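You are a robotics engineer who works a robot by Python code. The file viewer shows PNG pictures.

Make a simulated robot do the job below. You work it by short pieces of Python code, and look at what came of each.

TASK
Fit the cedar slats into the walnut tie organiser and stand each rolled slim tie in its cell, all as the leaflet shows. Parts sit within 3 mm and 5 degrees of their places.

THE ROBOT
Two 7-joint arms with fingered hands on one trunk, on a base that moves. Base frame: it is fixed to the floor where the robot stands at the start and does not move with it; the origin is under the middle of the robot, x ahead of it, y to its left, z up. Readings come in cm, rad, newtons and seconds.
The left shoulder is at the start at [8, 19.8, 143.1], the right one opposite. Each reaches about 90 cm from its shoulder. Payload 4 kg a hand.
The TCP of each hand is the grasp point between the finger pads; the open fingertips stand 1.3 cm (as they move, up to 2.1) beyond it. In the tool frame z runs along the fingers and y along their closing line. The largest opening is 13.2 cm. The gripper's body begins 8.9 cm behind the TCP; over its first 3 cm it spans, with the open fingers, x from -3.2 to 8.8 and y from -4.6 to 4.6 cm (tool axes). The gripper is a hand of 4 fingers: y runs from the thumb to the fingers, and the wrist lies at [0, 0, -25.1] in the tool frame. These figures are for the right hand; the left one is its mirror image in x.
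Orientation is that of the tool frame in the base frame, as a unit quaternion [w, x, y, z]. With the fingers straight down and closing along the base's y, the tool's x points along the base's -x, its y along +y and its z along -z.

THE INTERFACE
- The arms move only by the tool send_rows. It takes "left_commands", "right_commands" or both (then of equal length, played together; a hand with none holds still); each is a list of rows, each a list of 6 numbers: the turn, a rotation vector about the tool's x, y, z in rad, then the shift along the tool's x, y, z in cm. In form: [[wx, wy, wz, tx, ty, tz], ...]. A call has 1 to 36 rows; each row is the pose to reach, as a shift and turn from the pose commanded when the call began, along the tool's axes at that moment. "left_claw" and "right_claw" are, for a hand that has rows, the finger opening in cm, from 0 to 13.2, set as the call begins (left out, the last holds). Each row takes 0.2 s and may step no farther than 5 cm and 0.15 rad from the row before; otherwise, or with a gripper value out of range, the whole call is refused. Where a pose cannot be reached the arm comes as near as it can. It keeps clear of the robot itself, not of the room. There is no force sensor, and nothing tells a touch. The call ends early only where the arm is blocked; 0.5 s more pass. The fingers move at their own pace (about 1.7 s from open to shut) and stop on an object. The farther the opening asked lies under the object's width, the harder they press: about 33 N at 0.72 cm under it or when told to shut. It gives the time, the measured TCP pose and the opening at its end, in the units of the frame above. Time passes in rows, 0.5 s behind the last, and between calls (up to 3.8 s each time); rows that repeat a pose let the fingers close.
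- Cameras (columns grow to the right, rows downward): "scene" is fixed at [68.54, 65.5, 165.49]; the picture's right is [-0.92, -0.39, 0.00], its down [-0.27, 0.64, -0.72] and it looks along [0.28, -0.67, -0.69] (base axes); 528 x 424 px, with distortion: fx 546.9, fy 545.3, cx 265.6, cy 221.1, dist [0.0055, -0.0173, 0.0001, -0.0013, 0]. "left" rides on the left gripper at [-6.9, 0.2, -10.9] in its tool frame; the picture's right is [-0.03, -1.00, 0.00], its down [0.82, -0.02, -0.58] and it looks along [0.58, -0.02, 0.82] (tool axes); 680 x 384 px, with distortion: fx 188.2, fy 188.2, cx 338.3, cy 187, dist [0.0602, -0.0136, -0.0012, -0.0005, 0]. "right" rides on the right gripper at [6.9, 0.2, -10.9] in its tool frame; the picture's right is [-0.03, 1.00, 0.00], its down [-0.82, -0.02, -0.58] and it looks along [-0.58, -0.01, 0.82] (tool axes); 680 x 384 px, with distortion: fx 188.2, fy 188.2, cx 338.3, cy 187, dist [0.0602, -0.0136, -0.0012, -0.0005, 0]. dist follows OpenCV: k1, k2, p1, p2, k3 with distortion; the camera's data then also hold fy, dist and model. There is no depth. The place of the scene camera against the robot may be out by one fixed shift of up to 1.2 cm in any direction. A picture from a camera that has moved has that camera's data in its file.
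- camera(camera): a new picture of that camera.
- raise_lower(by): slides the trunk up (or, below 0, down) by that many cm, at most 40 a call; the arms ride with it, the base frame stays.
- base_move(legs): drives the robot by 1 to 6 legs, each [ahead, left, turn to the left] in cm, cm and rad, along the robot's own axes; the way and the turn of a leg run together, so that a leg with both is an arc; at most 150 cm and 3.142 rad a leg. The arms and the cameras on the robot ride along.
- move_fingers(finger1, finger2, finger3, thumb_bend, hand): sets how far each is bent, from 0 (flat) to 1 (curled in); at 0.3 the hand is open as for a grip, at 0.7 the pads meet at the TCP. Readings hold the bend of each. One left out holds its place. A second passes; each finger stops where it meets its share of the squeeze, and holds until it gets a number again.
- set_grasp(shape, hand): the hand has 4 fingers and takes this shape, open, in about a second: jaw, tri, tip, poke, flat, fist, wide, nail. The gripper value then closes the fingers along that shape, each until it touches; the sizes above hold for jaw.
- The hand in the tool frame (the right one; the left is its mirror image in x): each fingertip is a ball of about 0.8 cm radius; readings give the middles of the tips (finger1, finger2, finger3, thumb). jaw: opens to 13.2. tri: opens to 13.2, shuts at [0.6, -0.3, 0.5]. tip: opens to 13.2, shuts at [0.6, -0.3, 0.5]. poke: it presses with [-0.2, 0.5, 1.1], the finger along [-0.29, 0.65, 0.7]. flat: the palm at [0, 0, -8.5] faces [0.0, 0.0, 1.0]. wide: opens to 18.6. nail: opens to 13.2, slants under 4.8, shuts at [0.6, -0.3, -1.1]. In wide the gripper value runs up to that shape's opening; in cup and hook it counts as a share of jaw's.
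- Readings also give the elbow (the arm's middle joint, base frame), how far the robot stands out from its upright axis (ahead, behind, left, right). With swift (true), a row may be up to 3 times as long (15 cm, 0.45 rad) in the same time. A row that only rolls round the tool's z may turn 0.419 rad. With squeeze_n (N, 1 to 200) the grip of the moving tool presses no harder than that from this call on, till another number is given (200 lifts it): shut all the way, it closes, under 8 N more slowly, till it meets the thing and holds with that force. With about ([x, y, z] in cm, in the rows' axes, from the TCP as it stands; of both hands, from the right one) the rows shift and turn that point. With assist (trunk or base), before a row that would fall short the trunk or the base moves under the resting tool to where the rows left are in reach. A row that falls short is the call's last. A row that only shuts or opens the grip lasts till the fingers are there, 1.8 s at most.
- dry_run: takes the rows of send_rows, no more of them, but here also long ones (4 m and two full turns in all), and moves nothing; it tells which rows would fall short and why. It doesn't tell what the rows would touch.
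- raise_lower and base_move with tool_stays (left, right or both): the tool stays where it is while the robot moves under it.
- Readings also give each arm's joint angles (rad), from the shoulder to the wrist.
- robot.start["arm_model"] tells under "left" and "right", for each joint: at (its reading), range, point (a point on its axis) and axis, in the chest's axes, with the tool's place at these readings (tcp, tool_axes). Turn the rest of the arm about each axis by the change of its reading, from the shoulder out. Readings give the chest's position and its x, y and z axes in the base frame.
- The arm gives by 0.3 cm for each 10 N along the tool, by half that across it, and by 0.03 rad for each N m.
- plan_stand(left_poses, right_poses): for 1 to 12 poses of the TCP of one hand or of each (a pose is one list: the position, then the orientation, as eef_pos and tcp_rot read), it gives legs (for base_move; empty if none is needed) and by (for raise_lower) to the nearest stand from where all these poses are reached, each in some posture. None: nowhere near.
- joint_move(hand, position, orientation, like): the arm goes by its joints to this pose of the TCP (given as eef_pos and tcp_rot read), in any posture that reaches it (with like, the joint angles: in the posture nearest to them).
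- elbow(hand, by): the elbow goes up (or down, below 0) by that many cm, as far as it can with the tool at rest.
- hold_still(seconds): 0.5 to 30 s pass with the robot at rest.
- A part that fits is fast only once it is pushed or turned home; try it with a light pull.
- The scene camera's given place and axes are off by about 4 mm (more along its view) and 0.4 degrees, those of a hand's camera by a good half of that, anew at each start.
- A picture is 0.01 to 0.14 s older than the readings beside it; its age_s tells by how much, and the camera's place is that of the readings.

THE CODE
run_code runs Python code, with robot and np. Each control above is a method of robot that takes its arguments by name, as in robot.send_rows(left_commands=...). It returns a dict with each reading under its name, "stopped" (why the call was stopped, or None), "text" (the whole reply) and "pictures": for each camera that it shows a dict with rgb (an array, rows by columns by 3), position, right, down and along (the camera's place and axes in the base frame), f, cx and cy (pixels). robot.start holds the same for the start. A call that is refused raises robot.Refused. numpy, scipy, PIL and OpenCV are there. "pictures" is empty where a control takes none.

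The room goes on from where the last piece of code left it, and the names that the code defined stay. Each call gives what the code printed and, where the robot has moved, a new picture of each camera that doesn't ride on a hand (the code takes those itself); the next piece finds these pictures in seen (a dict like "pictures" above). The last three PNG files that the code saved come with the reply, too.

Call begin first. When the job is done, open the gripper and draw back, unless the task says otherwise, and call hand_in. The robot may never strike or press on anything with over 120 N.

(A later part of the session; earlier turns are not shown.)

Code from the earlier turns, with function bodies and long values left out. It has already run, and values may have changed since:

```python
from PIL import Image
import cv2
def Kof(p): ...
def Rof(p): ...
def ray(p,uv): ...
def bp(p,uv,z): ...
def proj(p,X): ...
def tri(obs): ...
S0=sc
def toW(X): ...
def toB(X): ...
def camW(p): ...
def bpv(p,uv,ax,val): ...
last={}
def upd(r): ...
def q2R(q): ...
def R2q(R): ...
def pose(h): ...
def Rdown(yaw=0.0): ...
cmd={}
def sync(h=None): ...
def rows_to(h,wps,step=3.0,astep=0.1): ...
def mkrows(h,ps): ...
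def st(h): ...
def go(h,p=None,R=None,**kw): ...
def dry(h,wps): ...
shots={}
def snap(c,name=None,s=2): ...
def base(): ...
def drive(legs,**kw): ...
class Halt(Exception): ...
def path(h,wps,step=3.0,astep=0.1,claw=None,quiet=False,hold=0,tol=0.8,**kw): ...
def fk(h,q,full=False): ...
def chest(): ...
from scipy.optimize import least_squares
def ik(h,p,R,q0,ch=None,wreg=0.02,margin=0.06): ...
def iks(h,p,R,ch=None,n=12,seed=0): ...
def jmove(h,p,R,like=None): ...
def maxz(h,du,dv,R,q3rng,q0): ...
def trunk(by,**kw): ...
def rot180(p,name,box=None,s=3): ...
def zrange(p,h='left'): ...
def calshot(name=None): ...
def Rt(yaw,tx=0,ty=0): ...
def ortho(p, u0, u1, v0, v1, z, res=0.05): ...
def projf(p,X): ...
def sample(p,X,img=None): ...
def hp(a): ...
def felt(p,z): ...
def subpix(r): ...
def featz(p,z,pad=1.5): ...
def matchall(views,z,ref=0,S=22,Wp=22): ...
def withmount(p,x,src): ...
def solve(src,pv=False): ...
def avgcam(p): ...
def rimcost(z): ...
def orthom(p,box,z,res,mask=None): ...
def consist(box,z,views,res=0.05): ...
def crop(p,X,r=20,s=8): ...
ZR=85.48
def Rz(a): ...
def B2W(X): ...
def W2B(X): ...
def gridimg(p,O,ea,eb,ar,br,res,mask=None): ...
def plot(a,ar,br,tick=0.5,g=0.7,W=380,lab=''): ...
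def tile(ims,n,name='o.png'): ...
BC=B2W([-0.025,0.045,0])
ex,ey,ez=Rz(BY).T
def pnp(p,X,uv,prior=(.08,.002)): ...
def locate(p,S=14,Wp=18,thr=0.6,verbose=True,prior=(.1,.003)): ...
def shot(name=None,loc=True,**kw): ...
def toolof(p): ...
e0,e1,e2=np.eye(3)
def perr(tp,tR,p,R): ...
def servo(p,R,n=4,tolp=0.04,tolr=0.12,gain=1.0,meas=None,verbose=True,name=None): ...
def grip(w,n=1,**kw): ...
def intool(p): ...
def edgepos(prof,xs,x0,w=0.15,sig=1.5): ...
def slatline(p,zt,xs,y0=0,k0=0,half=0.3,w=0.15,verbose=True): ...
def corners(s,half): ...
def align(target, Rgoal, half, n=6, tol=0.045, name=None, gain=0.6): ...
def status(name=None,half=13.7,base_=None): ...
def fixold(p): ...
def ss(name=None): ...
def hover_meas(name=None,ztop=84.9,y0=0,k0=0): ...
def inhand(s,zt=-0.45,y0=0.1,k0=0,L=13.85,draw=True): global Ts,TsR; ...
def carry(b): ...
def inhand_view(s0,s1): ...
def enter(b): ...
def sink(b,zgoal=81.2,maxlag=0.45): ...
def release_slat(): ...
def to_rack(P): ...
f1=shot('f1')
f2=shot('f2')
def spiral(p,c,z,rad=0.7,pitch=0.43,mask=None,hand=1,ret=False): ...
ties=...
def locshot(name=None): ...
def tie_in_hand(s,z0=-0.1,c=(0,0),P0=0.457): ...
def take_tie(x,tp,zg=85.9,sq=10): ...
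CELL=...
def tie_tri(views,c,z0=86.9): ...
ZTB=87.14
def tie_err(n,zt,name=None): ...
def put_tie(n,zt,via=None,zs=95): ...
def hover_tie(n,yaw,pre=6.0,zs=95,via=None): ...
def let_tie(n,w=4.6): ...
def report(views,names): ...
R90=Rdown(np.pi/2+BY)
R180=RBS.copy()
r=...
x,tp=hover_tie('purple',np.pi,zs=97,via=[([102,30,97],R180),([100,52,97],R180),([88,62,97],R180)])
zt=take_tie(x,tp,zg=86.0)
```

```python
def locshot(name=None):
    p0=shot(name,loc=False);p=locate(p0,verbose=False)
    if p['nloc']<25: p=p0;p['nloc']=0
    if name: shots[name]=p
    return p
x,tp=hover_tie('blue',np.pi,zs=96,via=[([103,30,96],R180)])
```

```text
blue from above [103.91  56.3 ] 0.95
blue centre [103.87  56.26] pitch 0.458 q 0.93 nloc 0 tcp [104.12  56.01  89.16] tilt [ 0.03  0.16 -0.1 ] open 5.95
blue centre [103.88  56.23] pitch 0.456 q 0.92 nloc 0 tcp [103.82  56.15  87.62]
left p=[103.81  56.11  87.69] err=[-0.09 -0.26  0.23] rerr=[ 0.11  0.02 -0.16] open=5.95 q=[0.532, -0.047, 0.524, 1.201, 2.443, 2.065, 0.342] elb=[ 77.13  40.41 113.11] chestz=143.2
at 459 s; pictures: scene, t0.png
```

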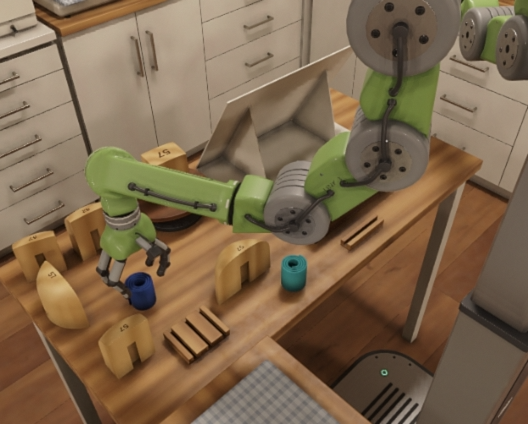

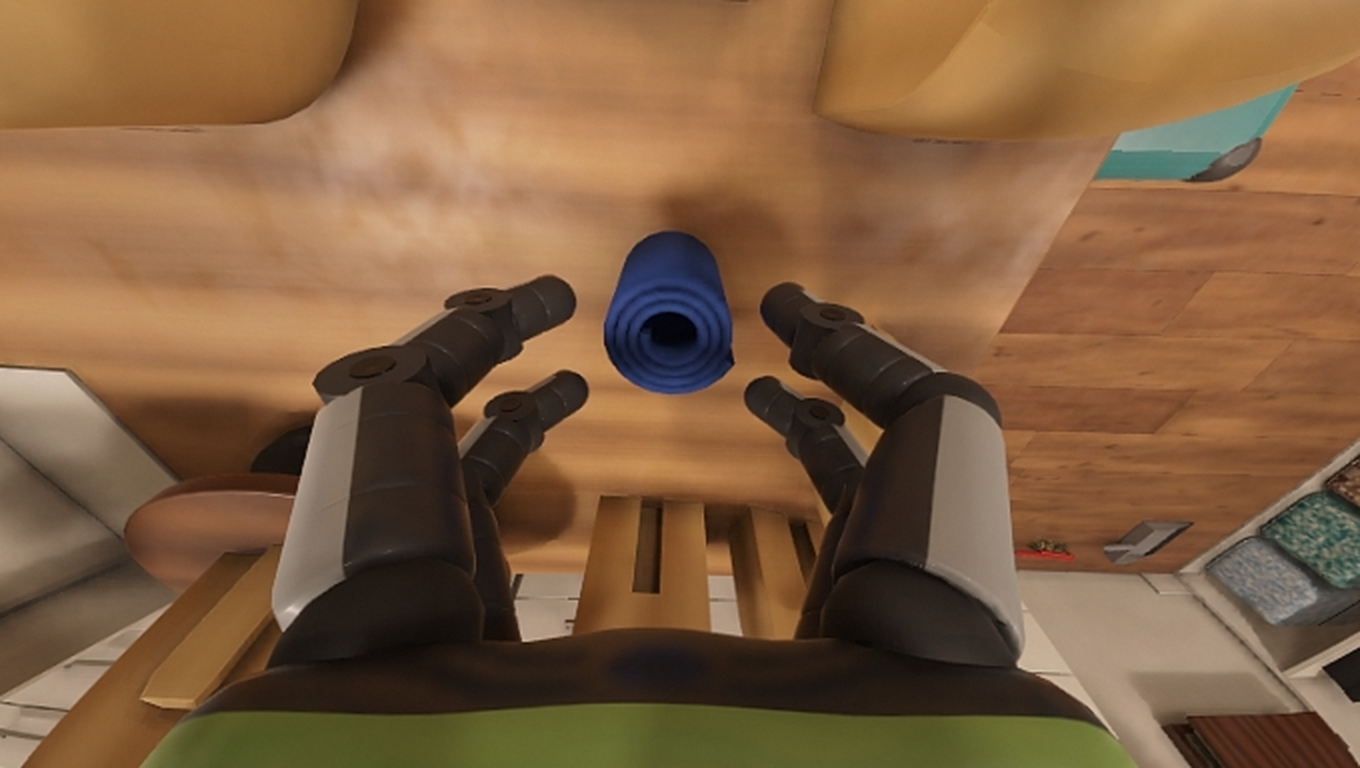

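```python
zt=take_tie(x,tp,zg=86.0)
assert 3.5<last['left_opening']<4.4
put_tie('blue',zt,zs=96.5,via=[([103,30,96],R180),([101.5,15,95.5],R180)])
report([shots['u0']],['red','yellow','orange'])
let_tie('blue',4.4)
report([shots['u2']],['red','yellow','orange','purple'])
```

```text
before (array([-0.02,  0.04]), np.float64(0.4646410891682235), np.float64(0.9180498839375962)) zt 0.25
open 3.71 [[-1.84, 2.58, 0.44], [1.86, 2.63, 0.52], [1.8, -2.62, 0.51], [-1.91, -2.52, 0.41]]
closed (array([-0.01, -0.  ]), np.float64(0.4581666336482326), np.float64(0.9015478099484555)) [103.97  56.29  86.26]
lifted (array([-0.01,  0.  ]), np.float64(0.4570713822882866), np.float64(0.8971197086559619)) 3.71 [[-1.84, 2.58, 0.44], [1.86, 2.63, 0.52], [1.8, -2.62, 0.51], [-1.91, -2.52, 0.41]]
  blue nloc 0 inhand [0.01 0.01] 0.463 err [-0.14  0.27] tcpz 92.89 botz 86.69 tilt [-0.19  0.09  0.09] lag 0.17
  blue nloc 0 inhand [0.03 0.01] 0.462 err [-0.04  0.02] tcpz 90.4 botz 84.2 tilt [-0.15  0.11  0.04] lag 0.26
  blue nloc 0 inhand [0.02 0.01] 0.462 err [0.12 0.01] tcpz 87.95 botz 81.75 tilt [-0.12  0.04  0.08] lag 0.22
  blue nloc 0 inhand [0.02 0.01] 0.462 err [0.01 0.02] tcpz 87.56 botz 81.36 tilt [-0.12  0.09  0.06] lag 0.13
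  blue nloc 0 inhand [0.02 0.01] 0.463 err [-0.07  0.01] tcpz 87.43 botz 81.23 tilt [-0.16  0.07  0.08] lag 0.21
red [[-0.01, -0.13, 0.77]]
yellow [[-0.09, 0.14, 0.8]]
orange [[0.05, -0.02, 0.8]]
open 4.18 [[-1.81, 2.93, 0.52], [1.77, 2.93, 0.51], [1.86, -2.94, 0.45], [-1.84, -2.75, 0.44]]
  released err [0.05 0.02] 0.459 0.91
  final err [0.13 0.02] 0.463 0.95 nloc 0
red [[0.05, -0.12, 0.93]]
yellow [[-0.02, 0.17, 0.93]]
orange [[0.12, -0.0, 0.93]]
purple [[0.14, 0.03, 0.61]]
at 480 s; pictures: scene, u0.png, u1.png, u2.png
```

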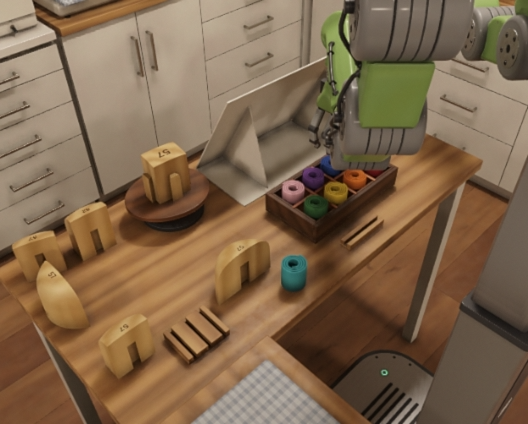

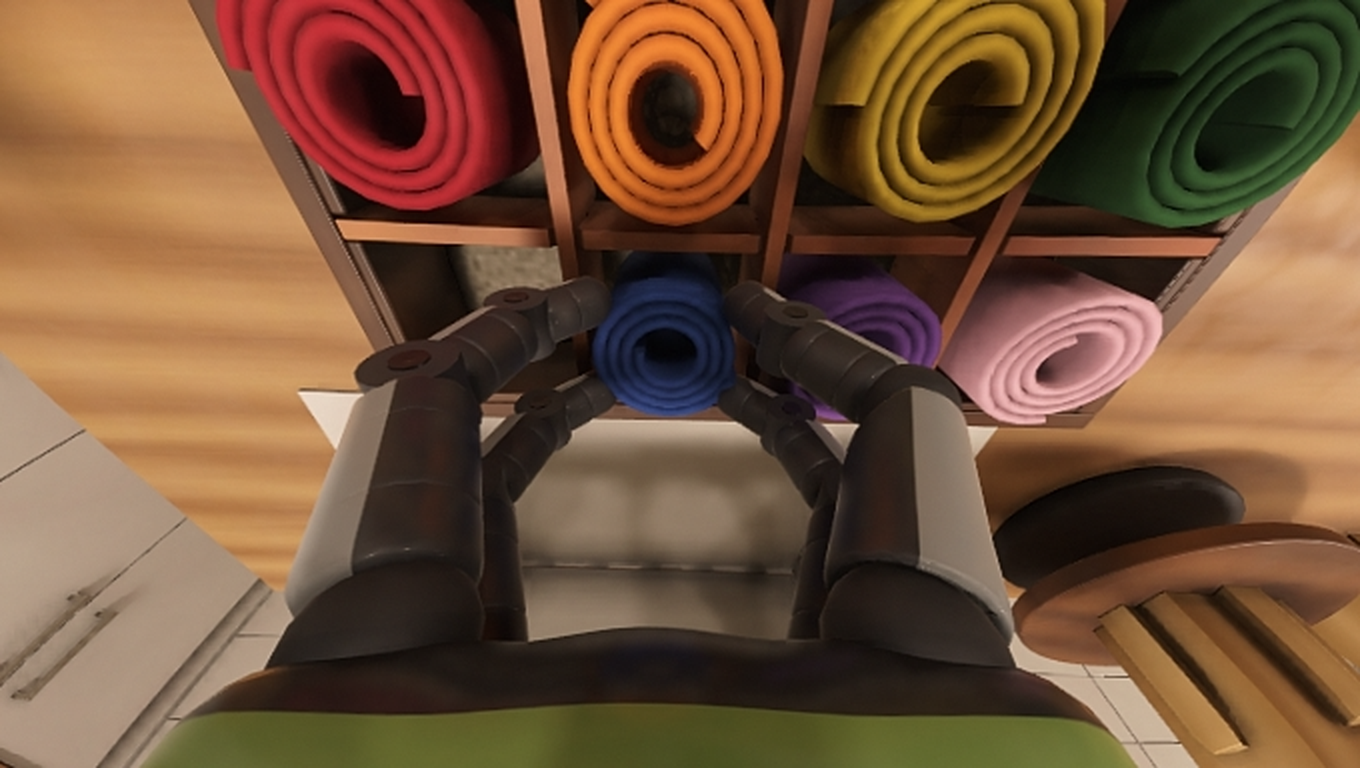

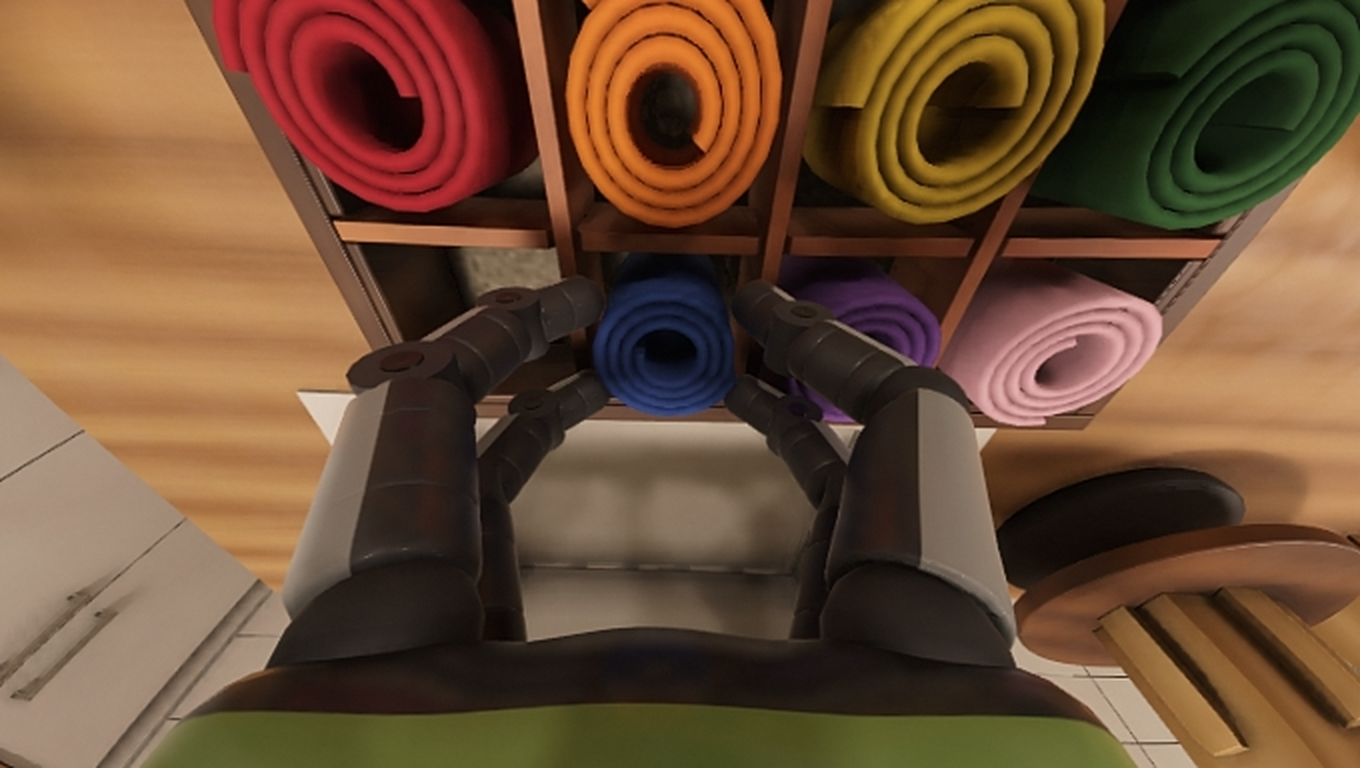

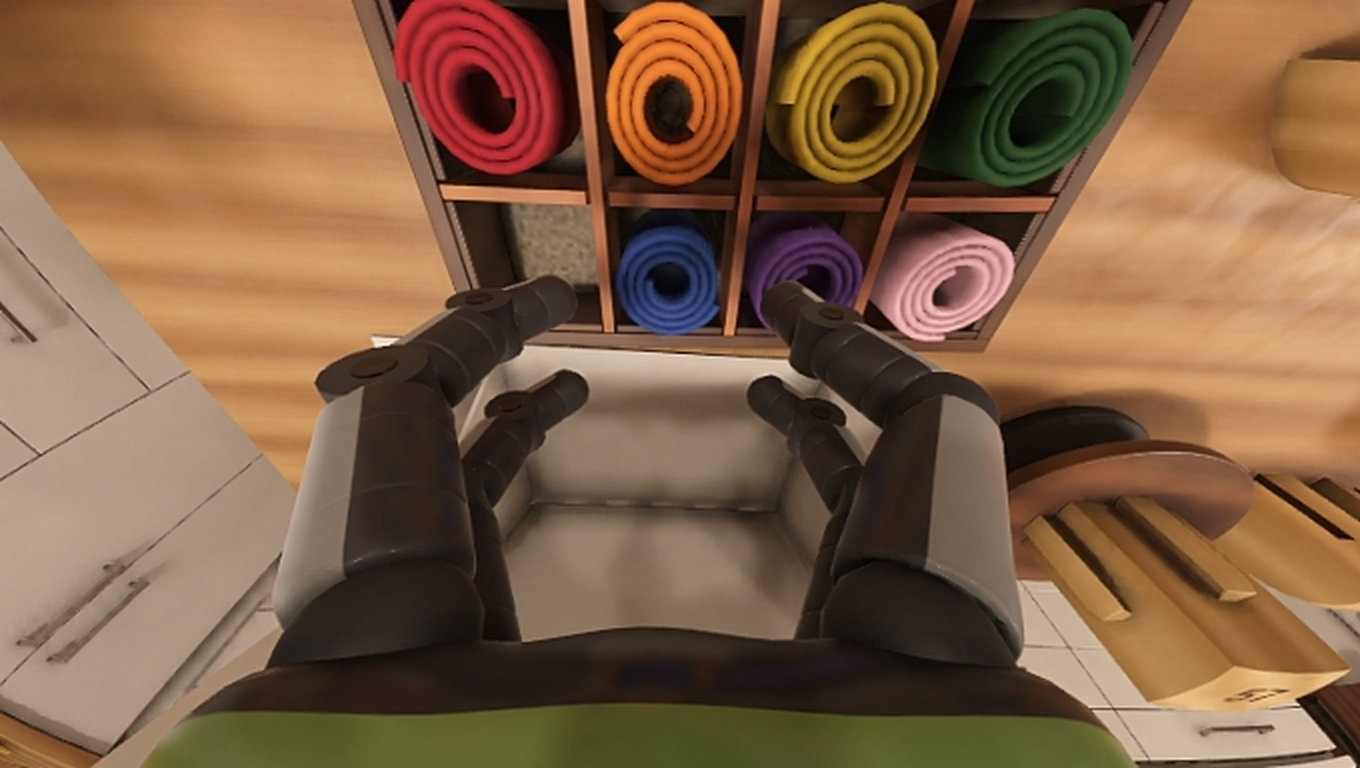

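```python
path('left',[(np.r_[cmd['left'][0][:2],96],None),([101,30,96],R180)],hold=1,quiet=True)
drive([[-13,-15.5,0]])
ties['teal']=(86.2,31.72)
x,tp=hover_tie('teal',np.pi,zs=95)
```

```text
base [47.31  0.15 -0.  ] None
teal from above [86.08 31.65] 0.95
teal centre [86.2  31.74] pitch 0.452 q 0.91 nloc 0 tcp [86.73 31.63 88.95] tilt [ 0.09  0.3  -0.13] open 5.95
teal centre [86.14 31.69] pitch 0.454 q 0.92 nloc 0 tcp [85.98 31.64 87.78]
left p=[85.91 31.69 87.8 ] err=[0.04 0.   0.13] rerr=[ 0.07  0.25 -0.16] open=5.95 q=[0.365, -0.325, 0.557, 1.492, 2.398, 2.142, 0.464] elb=[ 57.02  20.58 111.89] chestz=143.27
at 490 s; pictures: scene, t0.png
```

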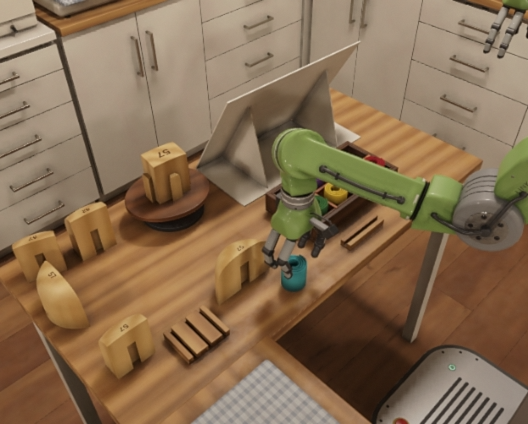

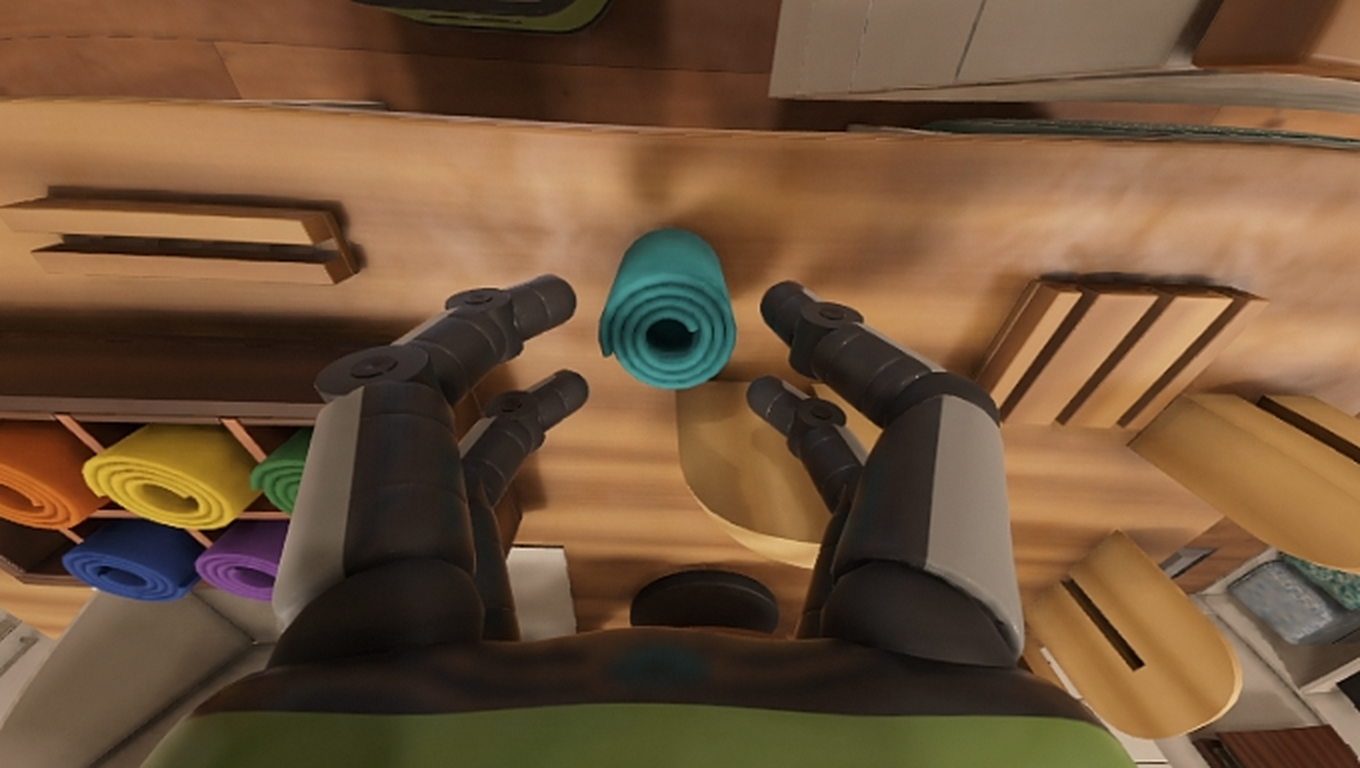

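```python
off=np.array([-0.1,-0.1,-0.1])
zt=take_tie(x,tp,zg=86.05)
assert 3.5<last['left_opening']<4.4
put_tie('teal',zt,zs=95.5,via=[([87,22,95.5],R180)])
report([shots['u0']],['red','orange','yellow'])
let_tie('teal',4.4)
report([shots['u2']],['red','orange','blue'])
```

```text
before (array([0.06, 0.02]), np.float64(0.45949336161922993), np.float64(0.9118123598352519)) zt 0.11
open 3.76 [[-1.78, 2.47, 0.43], [1.8, 2.69, 0.46], [1.82, -2.83, 0.58], [-1.88, -2.46, 0.53]]
closed (array([ 0.05, -0.02]), np.float64(0.4612262125222733), np.float64(0.9062118457525694)) [86.1  31.81 86.16]
lifted (array([ 0.06, -0.02]), np.float64(0.4597766704300378), np.float64(0.9008022834558435)) 3.76 [[-1.78, 2.47, 0.43], [1.8, 2.69, 0.46], [1.82, -2.83, 0.58], [-1.88, -2.46, 0.53]]
  teal nloc 0 inhand [ 0.09 -0.05] 0.464 err [-0.11  0.03] tcpz 92.97 botz 86.9 tilt [ 0.02  0.01 -0.32] lag 0.27
  teal nloc 0 inhand [ 0.09 -0.04] 0.463 err [-0.16 -0.08] tcpz 90.24 botz 84.17 tilt [-0.01 -0.06 -0.3 ] lag 0.2
  teal nloc 0 inhand [ 0.1  -0.04] 0.463 err [-0.07  0.03] tcpz 87.99 botz 81.92 tilt [ 0.01  0.03 -0.34] lag 0.19
  teal nloc 0 inhand [ 0.1  -0.04] 0.462 err [-0.03 -0.07] tcpz 87.57 botz 81.51 tilt [ 0.03  0.01 -0.34] lag 0.26
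  teal nloc 0 inhand [ 0.11 -0.03] 0.462 err [-0.05  0.04] tcpz 87.3 botz 81.23 tilt [-0.01  0.02 -0.3 ] lag 0.33
red [[-0.0, -0.11, 0.8]]
orange [[0.07, 0.04, 0.89]]
yellow [[-0.02, 0.16, 0.75]]
open 4.29 [[-1.84, 2.8, 0.52], [1.77, 3.03, 0.51], [1.78, -2.99, 0.49], [-1.87, -2.75, 0.45]]
  released err [-0.05 -0.03] 0.462 0.92
  final err [-0.07 -0.02] 0.458 0.94 nloc 0
red [[-0.1, -0.09, 0.93]]
orange [[-0.03, 0.05, 0.93]]
blue [[-0.06, 0.06, 0.53]]
at 509 s; pictures: scene, u0.png, u1.png, u2.png
```

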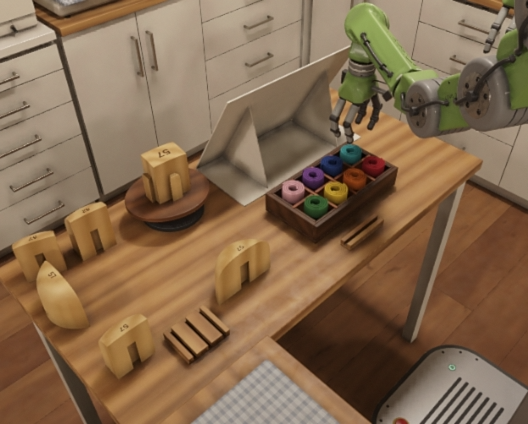

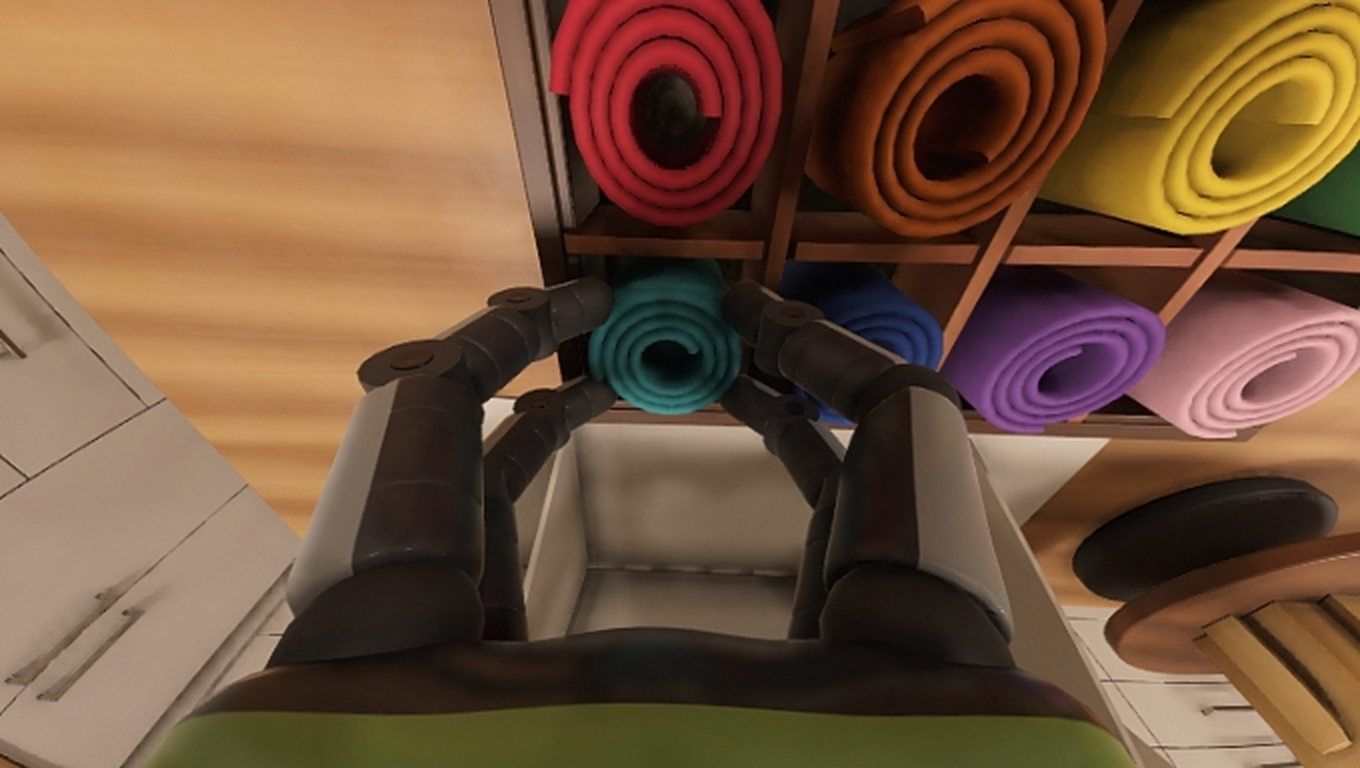

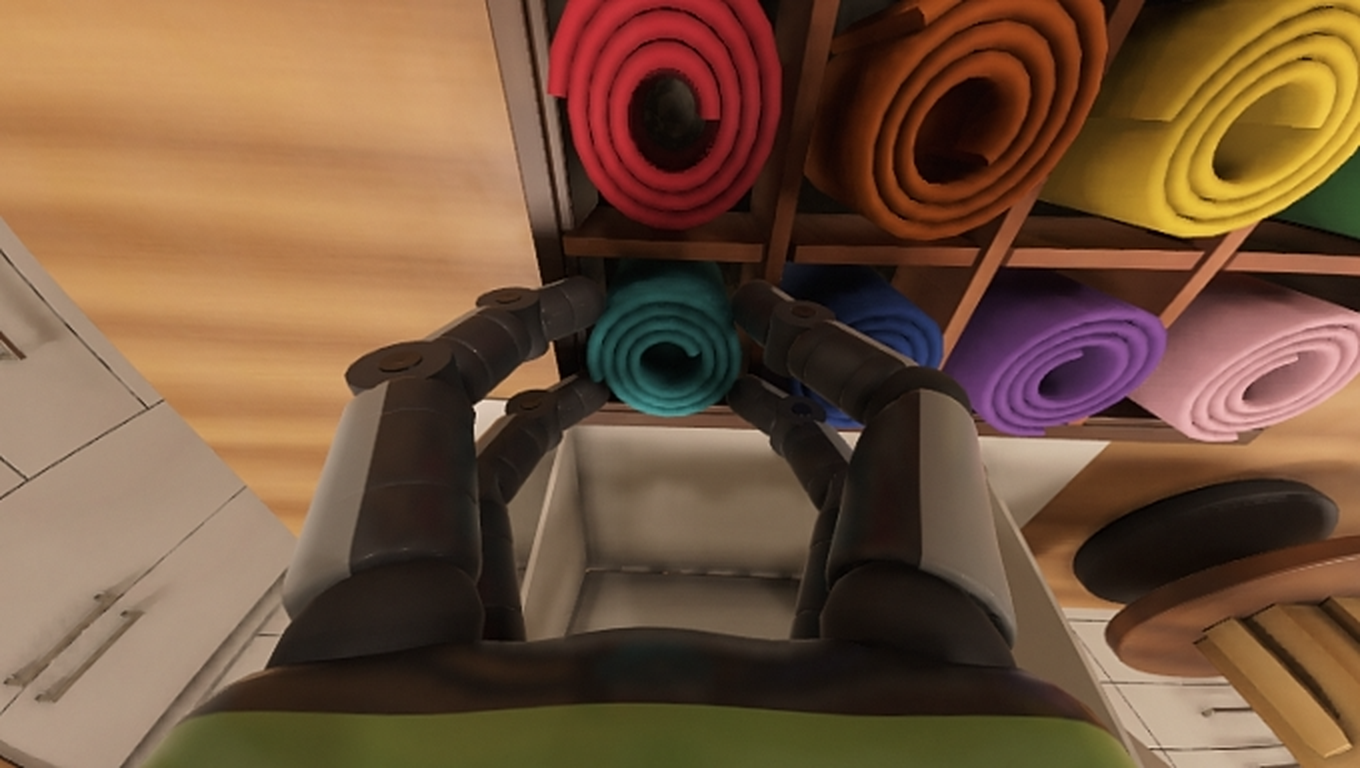

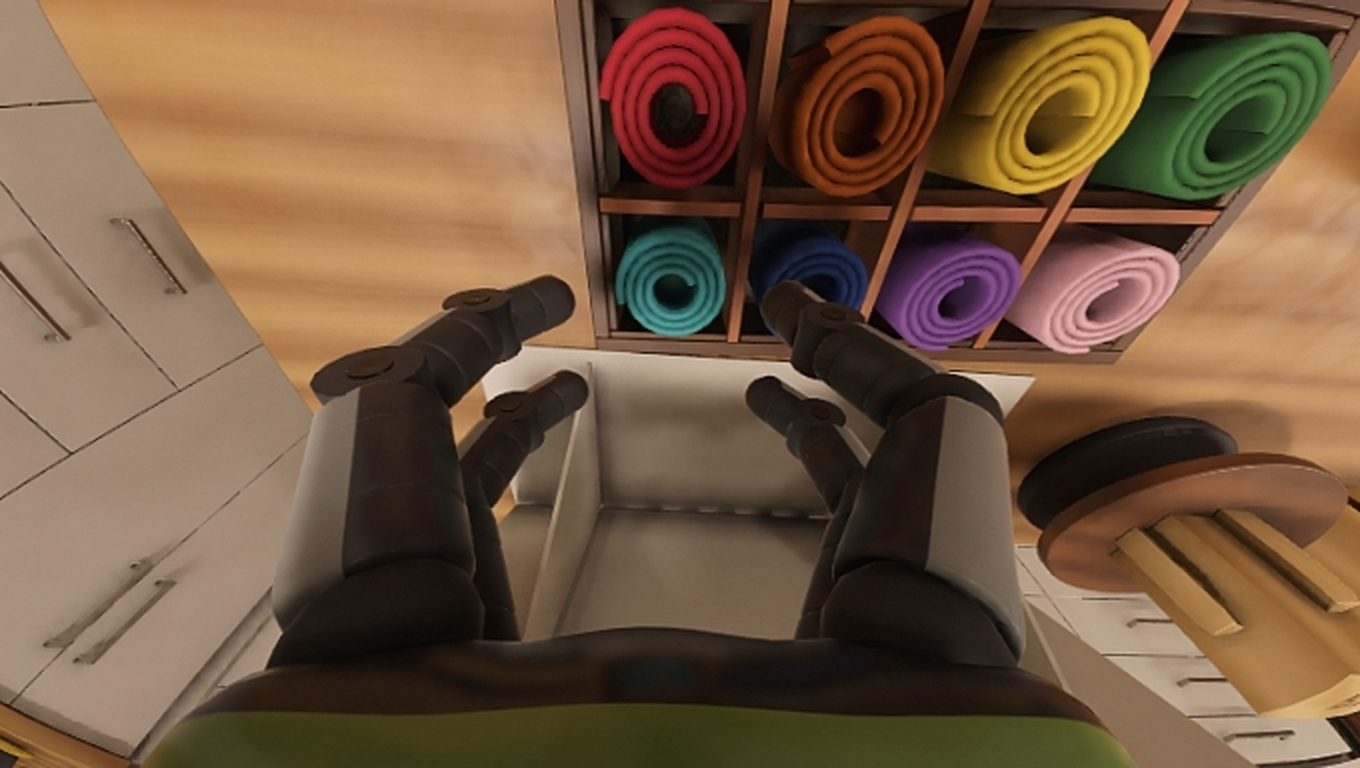

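```python
FV=[]
go('left',np.r_[cmd['left'][0][:2],96],quiet=True)
go('left',B2W([1,-4,96]),R180,claw=13.2,hold=5,quiet=True);FV.append(shot(loc=False))
for P,R in[([2,0,97],R180),([1,5,95],R180),([-1,6,96],R90),([-1,0,95],R90),([-4,0,96],Rdown(0)),([-5,4,95],Rdown(0)),([-1,3,96],R90),([0,0,96],R180),([-1,-5,96],Rdown(1.5*np.pi)),([-1,1,95],Rdown(1.5*np.pi))]:
    go('left',B2W(P),R,hold=2,quiet=True);FV.append(shot(loc=False))
names=list(CELL);O=[]
for i,s in enumerate(FV):
    for k,n in enumerate(names):
        c=B2W([*CELL[n],0])[:2]
        if not np.isfinite(gridimg(s,[0,0,ZTB],e0,e1,(c[0]-2.1,c[0]+2.1),(c[1]-2.1,c[1]+2.1),.3)).all(): continue
        x,pit,q=spiral(s,c,ZTB,pitch=0.46,rad=0.7)
        if q>0.75: O.append((i,k,*proj(s,[*x,ZTB])))
O=np.array(O);print(len(O),np.bincount(O[:,1].astype(int)))
def f(x):
    X=x[:24].reshape(8,3);r=[]
    for i,s in enumerate(FV):
        o=O[O[:,0]==i];q=withmount(s,x[24+6*i:30+6*i],'cam')
        r.append(((proj(q,X[o[:,1].astype(int)])-o[:,2:])/0.15).ravel())
    return np.r_[np.concatenate(r),(x[24:].reshape(-1,6)/[.06,.06,.06,.0015,.0015,.0015]).ravel()]
x0=np.r_[np.array([B2W([*CELL[n],ZTB]) for n in names]).ravel(),np.zeros(6*len(FV))]
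so=least_squares(f,x0,loss='soft_l1',x_scale=np.r_[[.1]*24,([.1]*3+[.003]*3)*len(FV)])
for n,X in zip(names,so.x[:24].reshape(8,3)): print(n,W2B(X)-[*CELL[n],0])
FR=[withmount(s,so.x[24+6*i:30+6*i],'cam') for i,s in enumerate(FV)]
A=np.array([gridimg(p,BC+[0,0,ZR],ey,ex,(-15.5,15.5),(-8.5,8.5),0.03) for p in FR])
tile([plot(np.nanmedian(A,0),(-15.5,15.5),(-8.5,8.5),W=1550,tick=1)],1)
Image.fromarray(FV[1]['rgb']).resize((1360,768),Image.LANCZOS).save('fin.png')
```

```text
68 [ 7 11 11  9  6  9 10  5]
red [-0.02 -0.13 87.17]
orange [ 0.06 -0.02 87.18]
yellow [-0.06  0.11 87.18]
green [ 0.03 -0.04 87.16]
teal [-0.02 -0.05 87.17]
blue [ 0.06 -0.01 87.18]
purple [ 0.11 -0.05 87.16]
pink [ 0.1  -0.07 87.13]
at 536 s; pictures: scene, o.png, fin.png
```

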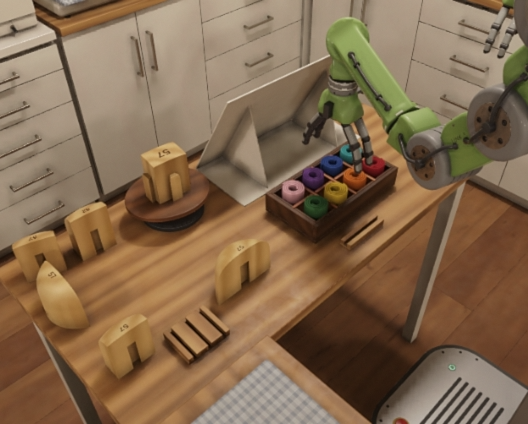

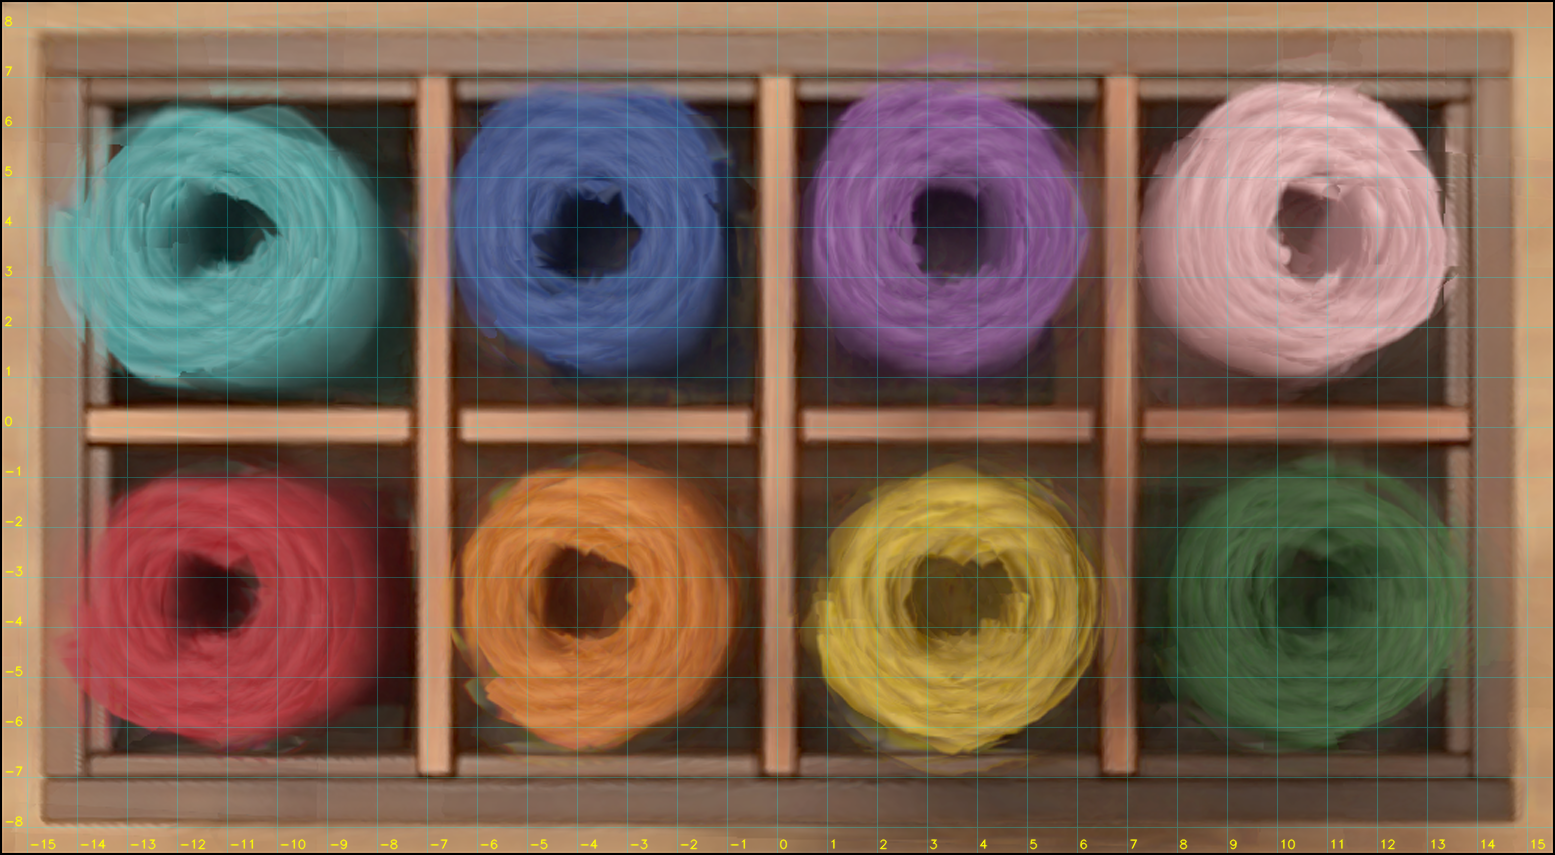

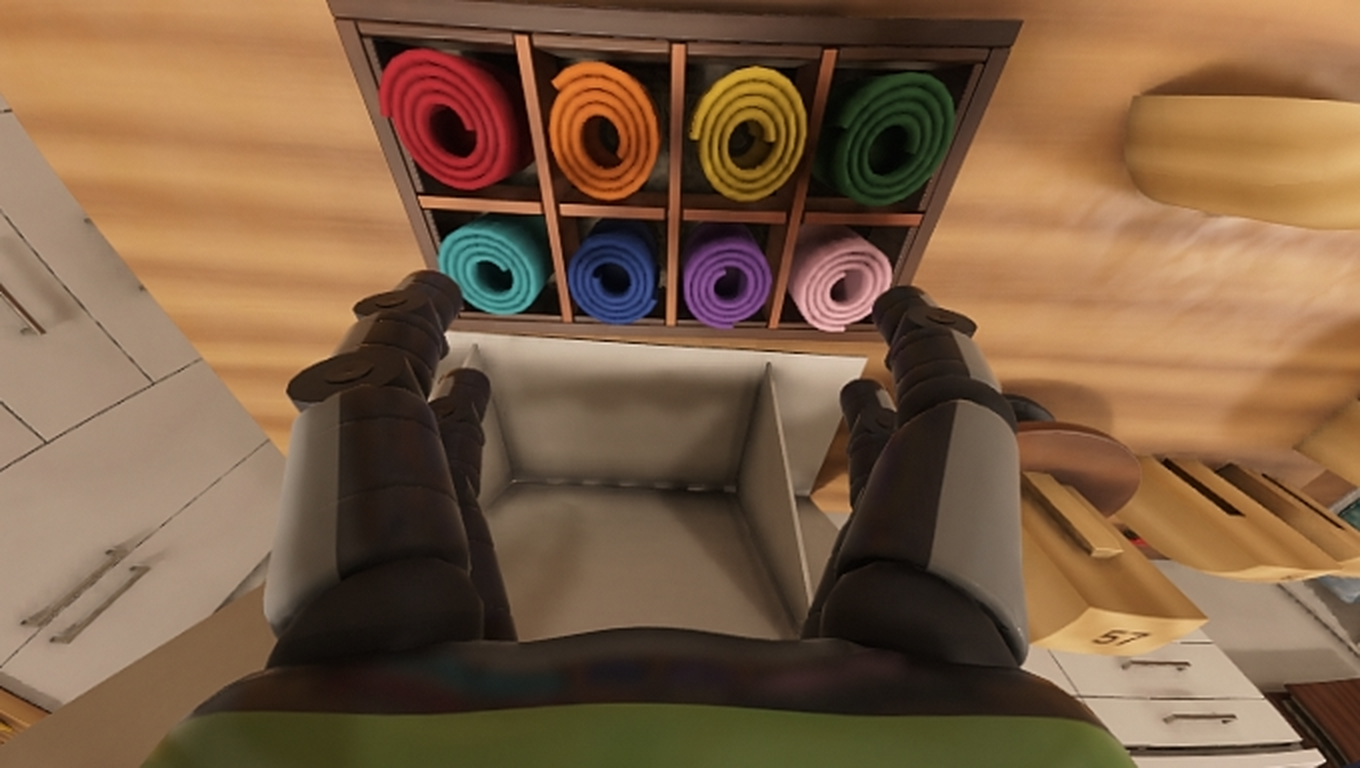

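```python
def topz(a,b,ha,hb,views):
    c=B2W([a,b,0]);zs=np.arange(85.1,86.1,0.05)
    v=[consist((c[0]-ha,c[0]+ha,c[1]-hb,c[1]+hb),z,views,0.03) for z in zs];return round(float(zs[int(np.nanargmax(v))]),2)
VV=FR+[f1,f2]
print('rim',topz(-7.4,3.4,.6,2,VV),topz(7.4,0,.6,2,VV),topz(0,14.2,2,.6,VV))
for b in(-6.85,0,6.82): print('short',b,[topz(a,b,.6,.6,VV) for a in(-6.6,0,6.6)])
print('long',[topz(0,b,.55,.6,VV) for b in(-13.3,-7.7,-1,1,7.7,13.3)])
path('left',[(np.r_[cmd['left'][0][:2],98],None),([92,14,99],R180)],quiet=True)
drive([[-30,0,0]])
r=upd(robot.hold_still(seconds=2));print(st('left'));print(st('right'))
sc2=robot.camera(camera='scene')['pictures']['scene']['rgb']
Image.fromarray(np.hstack([S0['rgb'],sc2])).resize((2112,848),Image.LANCZOS).save('cmp.png')
d=np.abs(cv2.GaussianBlur(sc2.astype('float32'),(0,0),.8)-cv2.GaussianBlur(S0['rgb'].astype('float32'),(0,0),.8)).max(2)
Image.fromarray(np.clip(d*4,0,255).astype('uint8')).resize((1056,848)).save('diff.png')
Image.fromarray(sc2).crop((180,100,440,280)).resize((1300,900),Image.LANCZOS).save('zoom.png')
```

```text
rim 85.6 85.55 85.6
short -6.85 [85.6, 85.6, 85.6]
short 0 [85.6, 85.6, 85.6]
short 6.82 [85.6, 85.6, 85.55]
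long [85.6, 85.6, 85.6, 85.6, 85.6, 85.55]
base [17.49  0.42 -0.01] None
left p=[62.07 14.14 99.17] err=[-0.41  0.03  0.15] rerr=[-0.07 -0.25  0.  ] open=13.1 q=[-0.155, -0.286, 0.895, 1.375, 2.053, 2.63, 0.637] elb=[ 32.98  18.9  115.49] chestz=143.34
right p=[ 57.27 -46.91 105.69] err=[-0.53  0.04  0.31] rerr=[ 0.05 -0.22 -0.11] open=13.18 q=[0.705, -0.213, 1.267, 0.937, 1.094, -2.634, -1.192] elb=[ 34.71 -27.69 121.35] chestz=143.34
at 544 s; pictures: scene, diff.png, zoom.png
```

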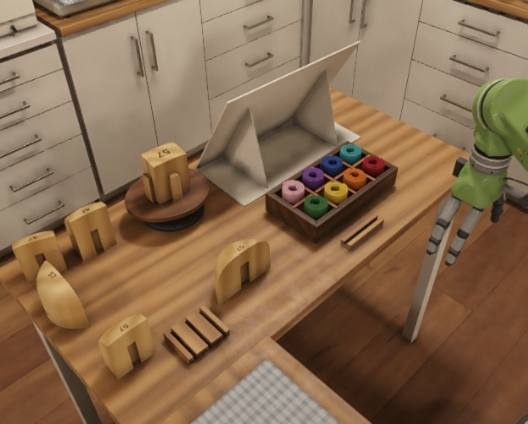

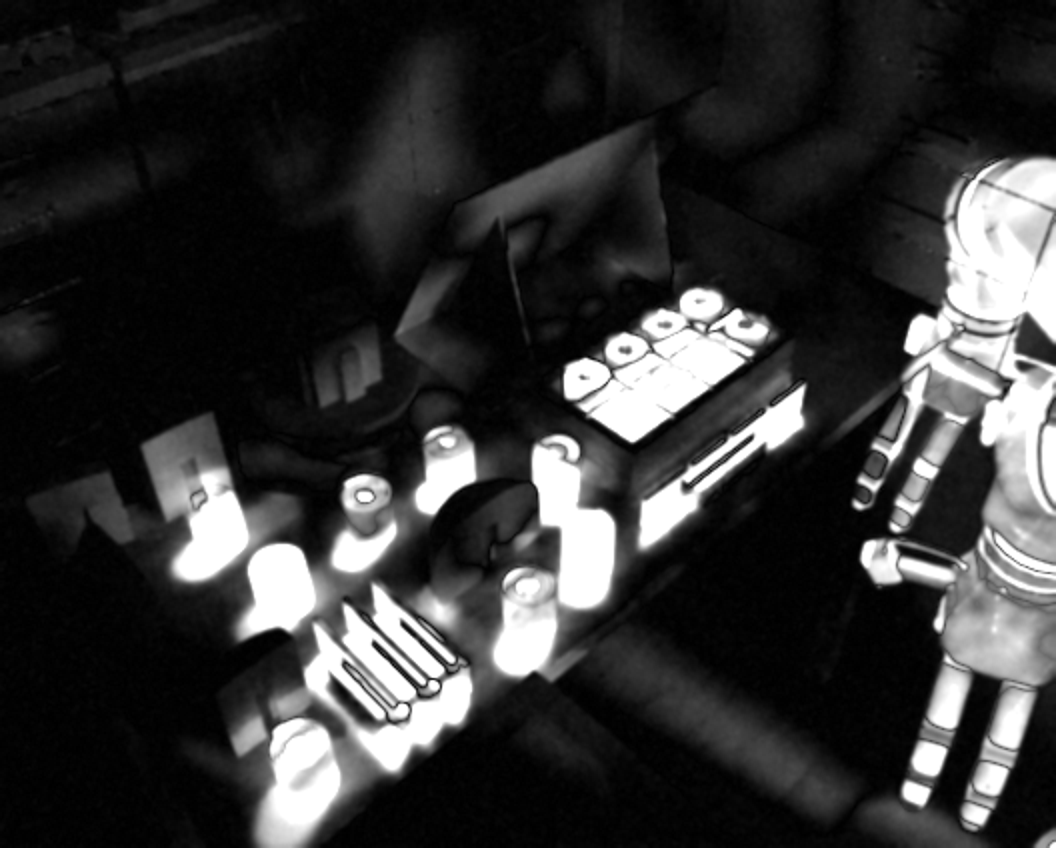

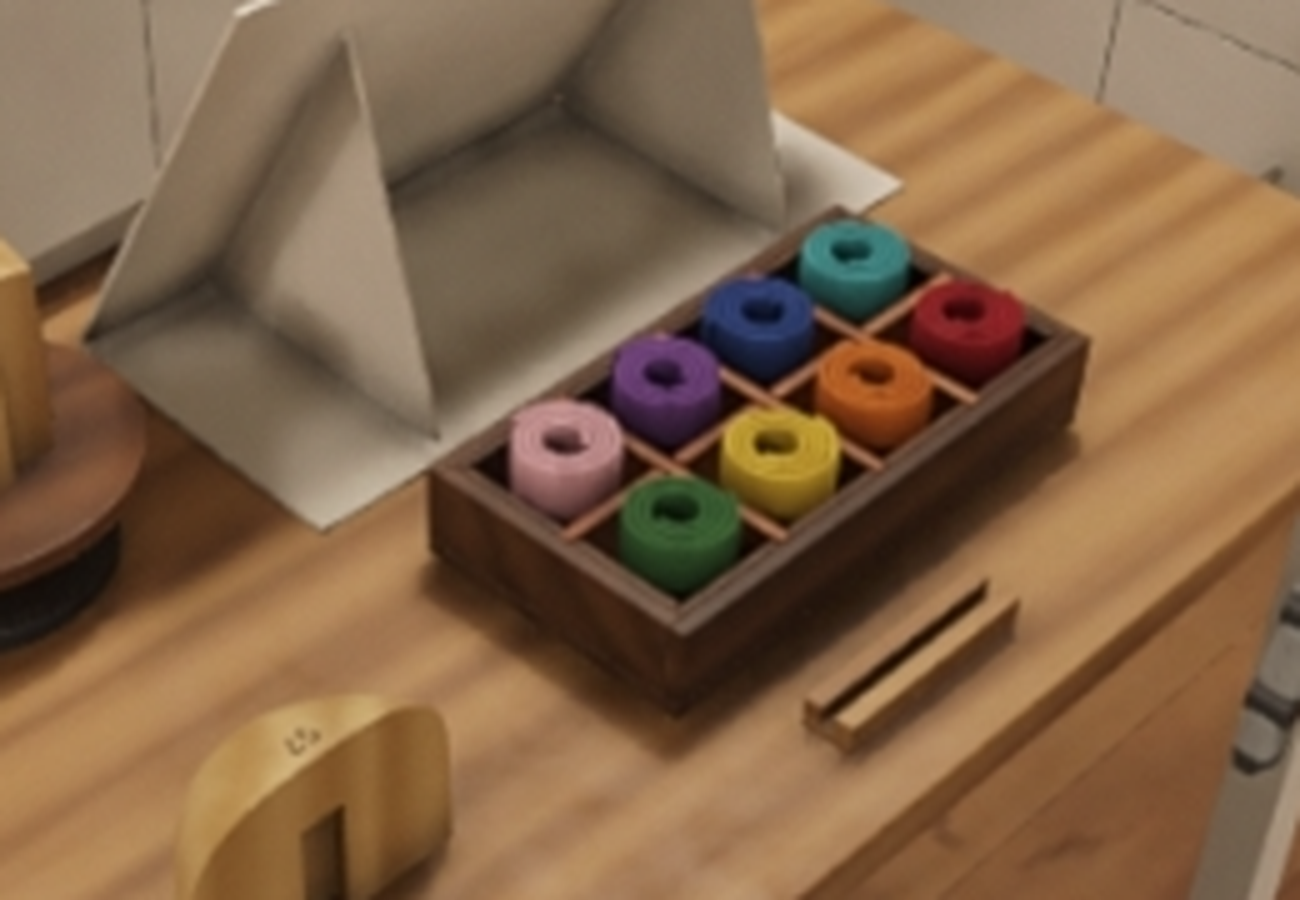

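Request:
hand_in()

```text
Handed in.
```

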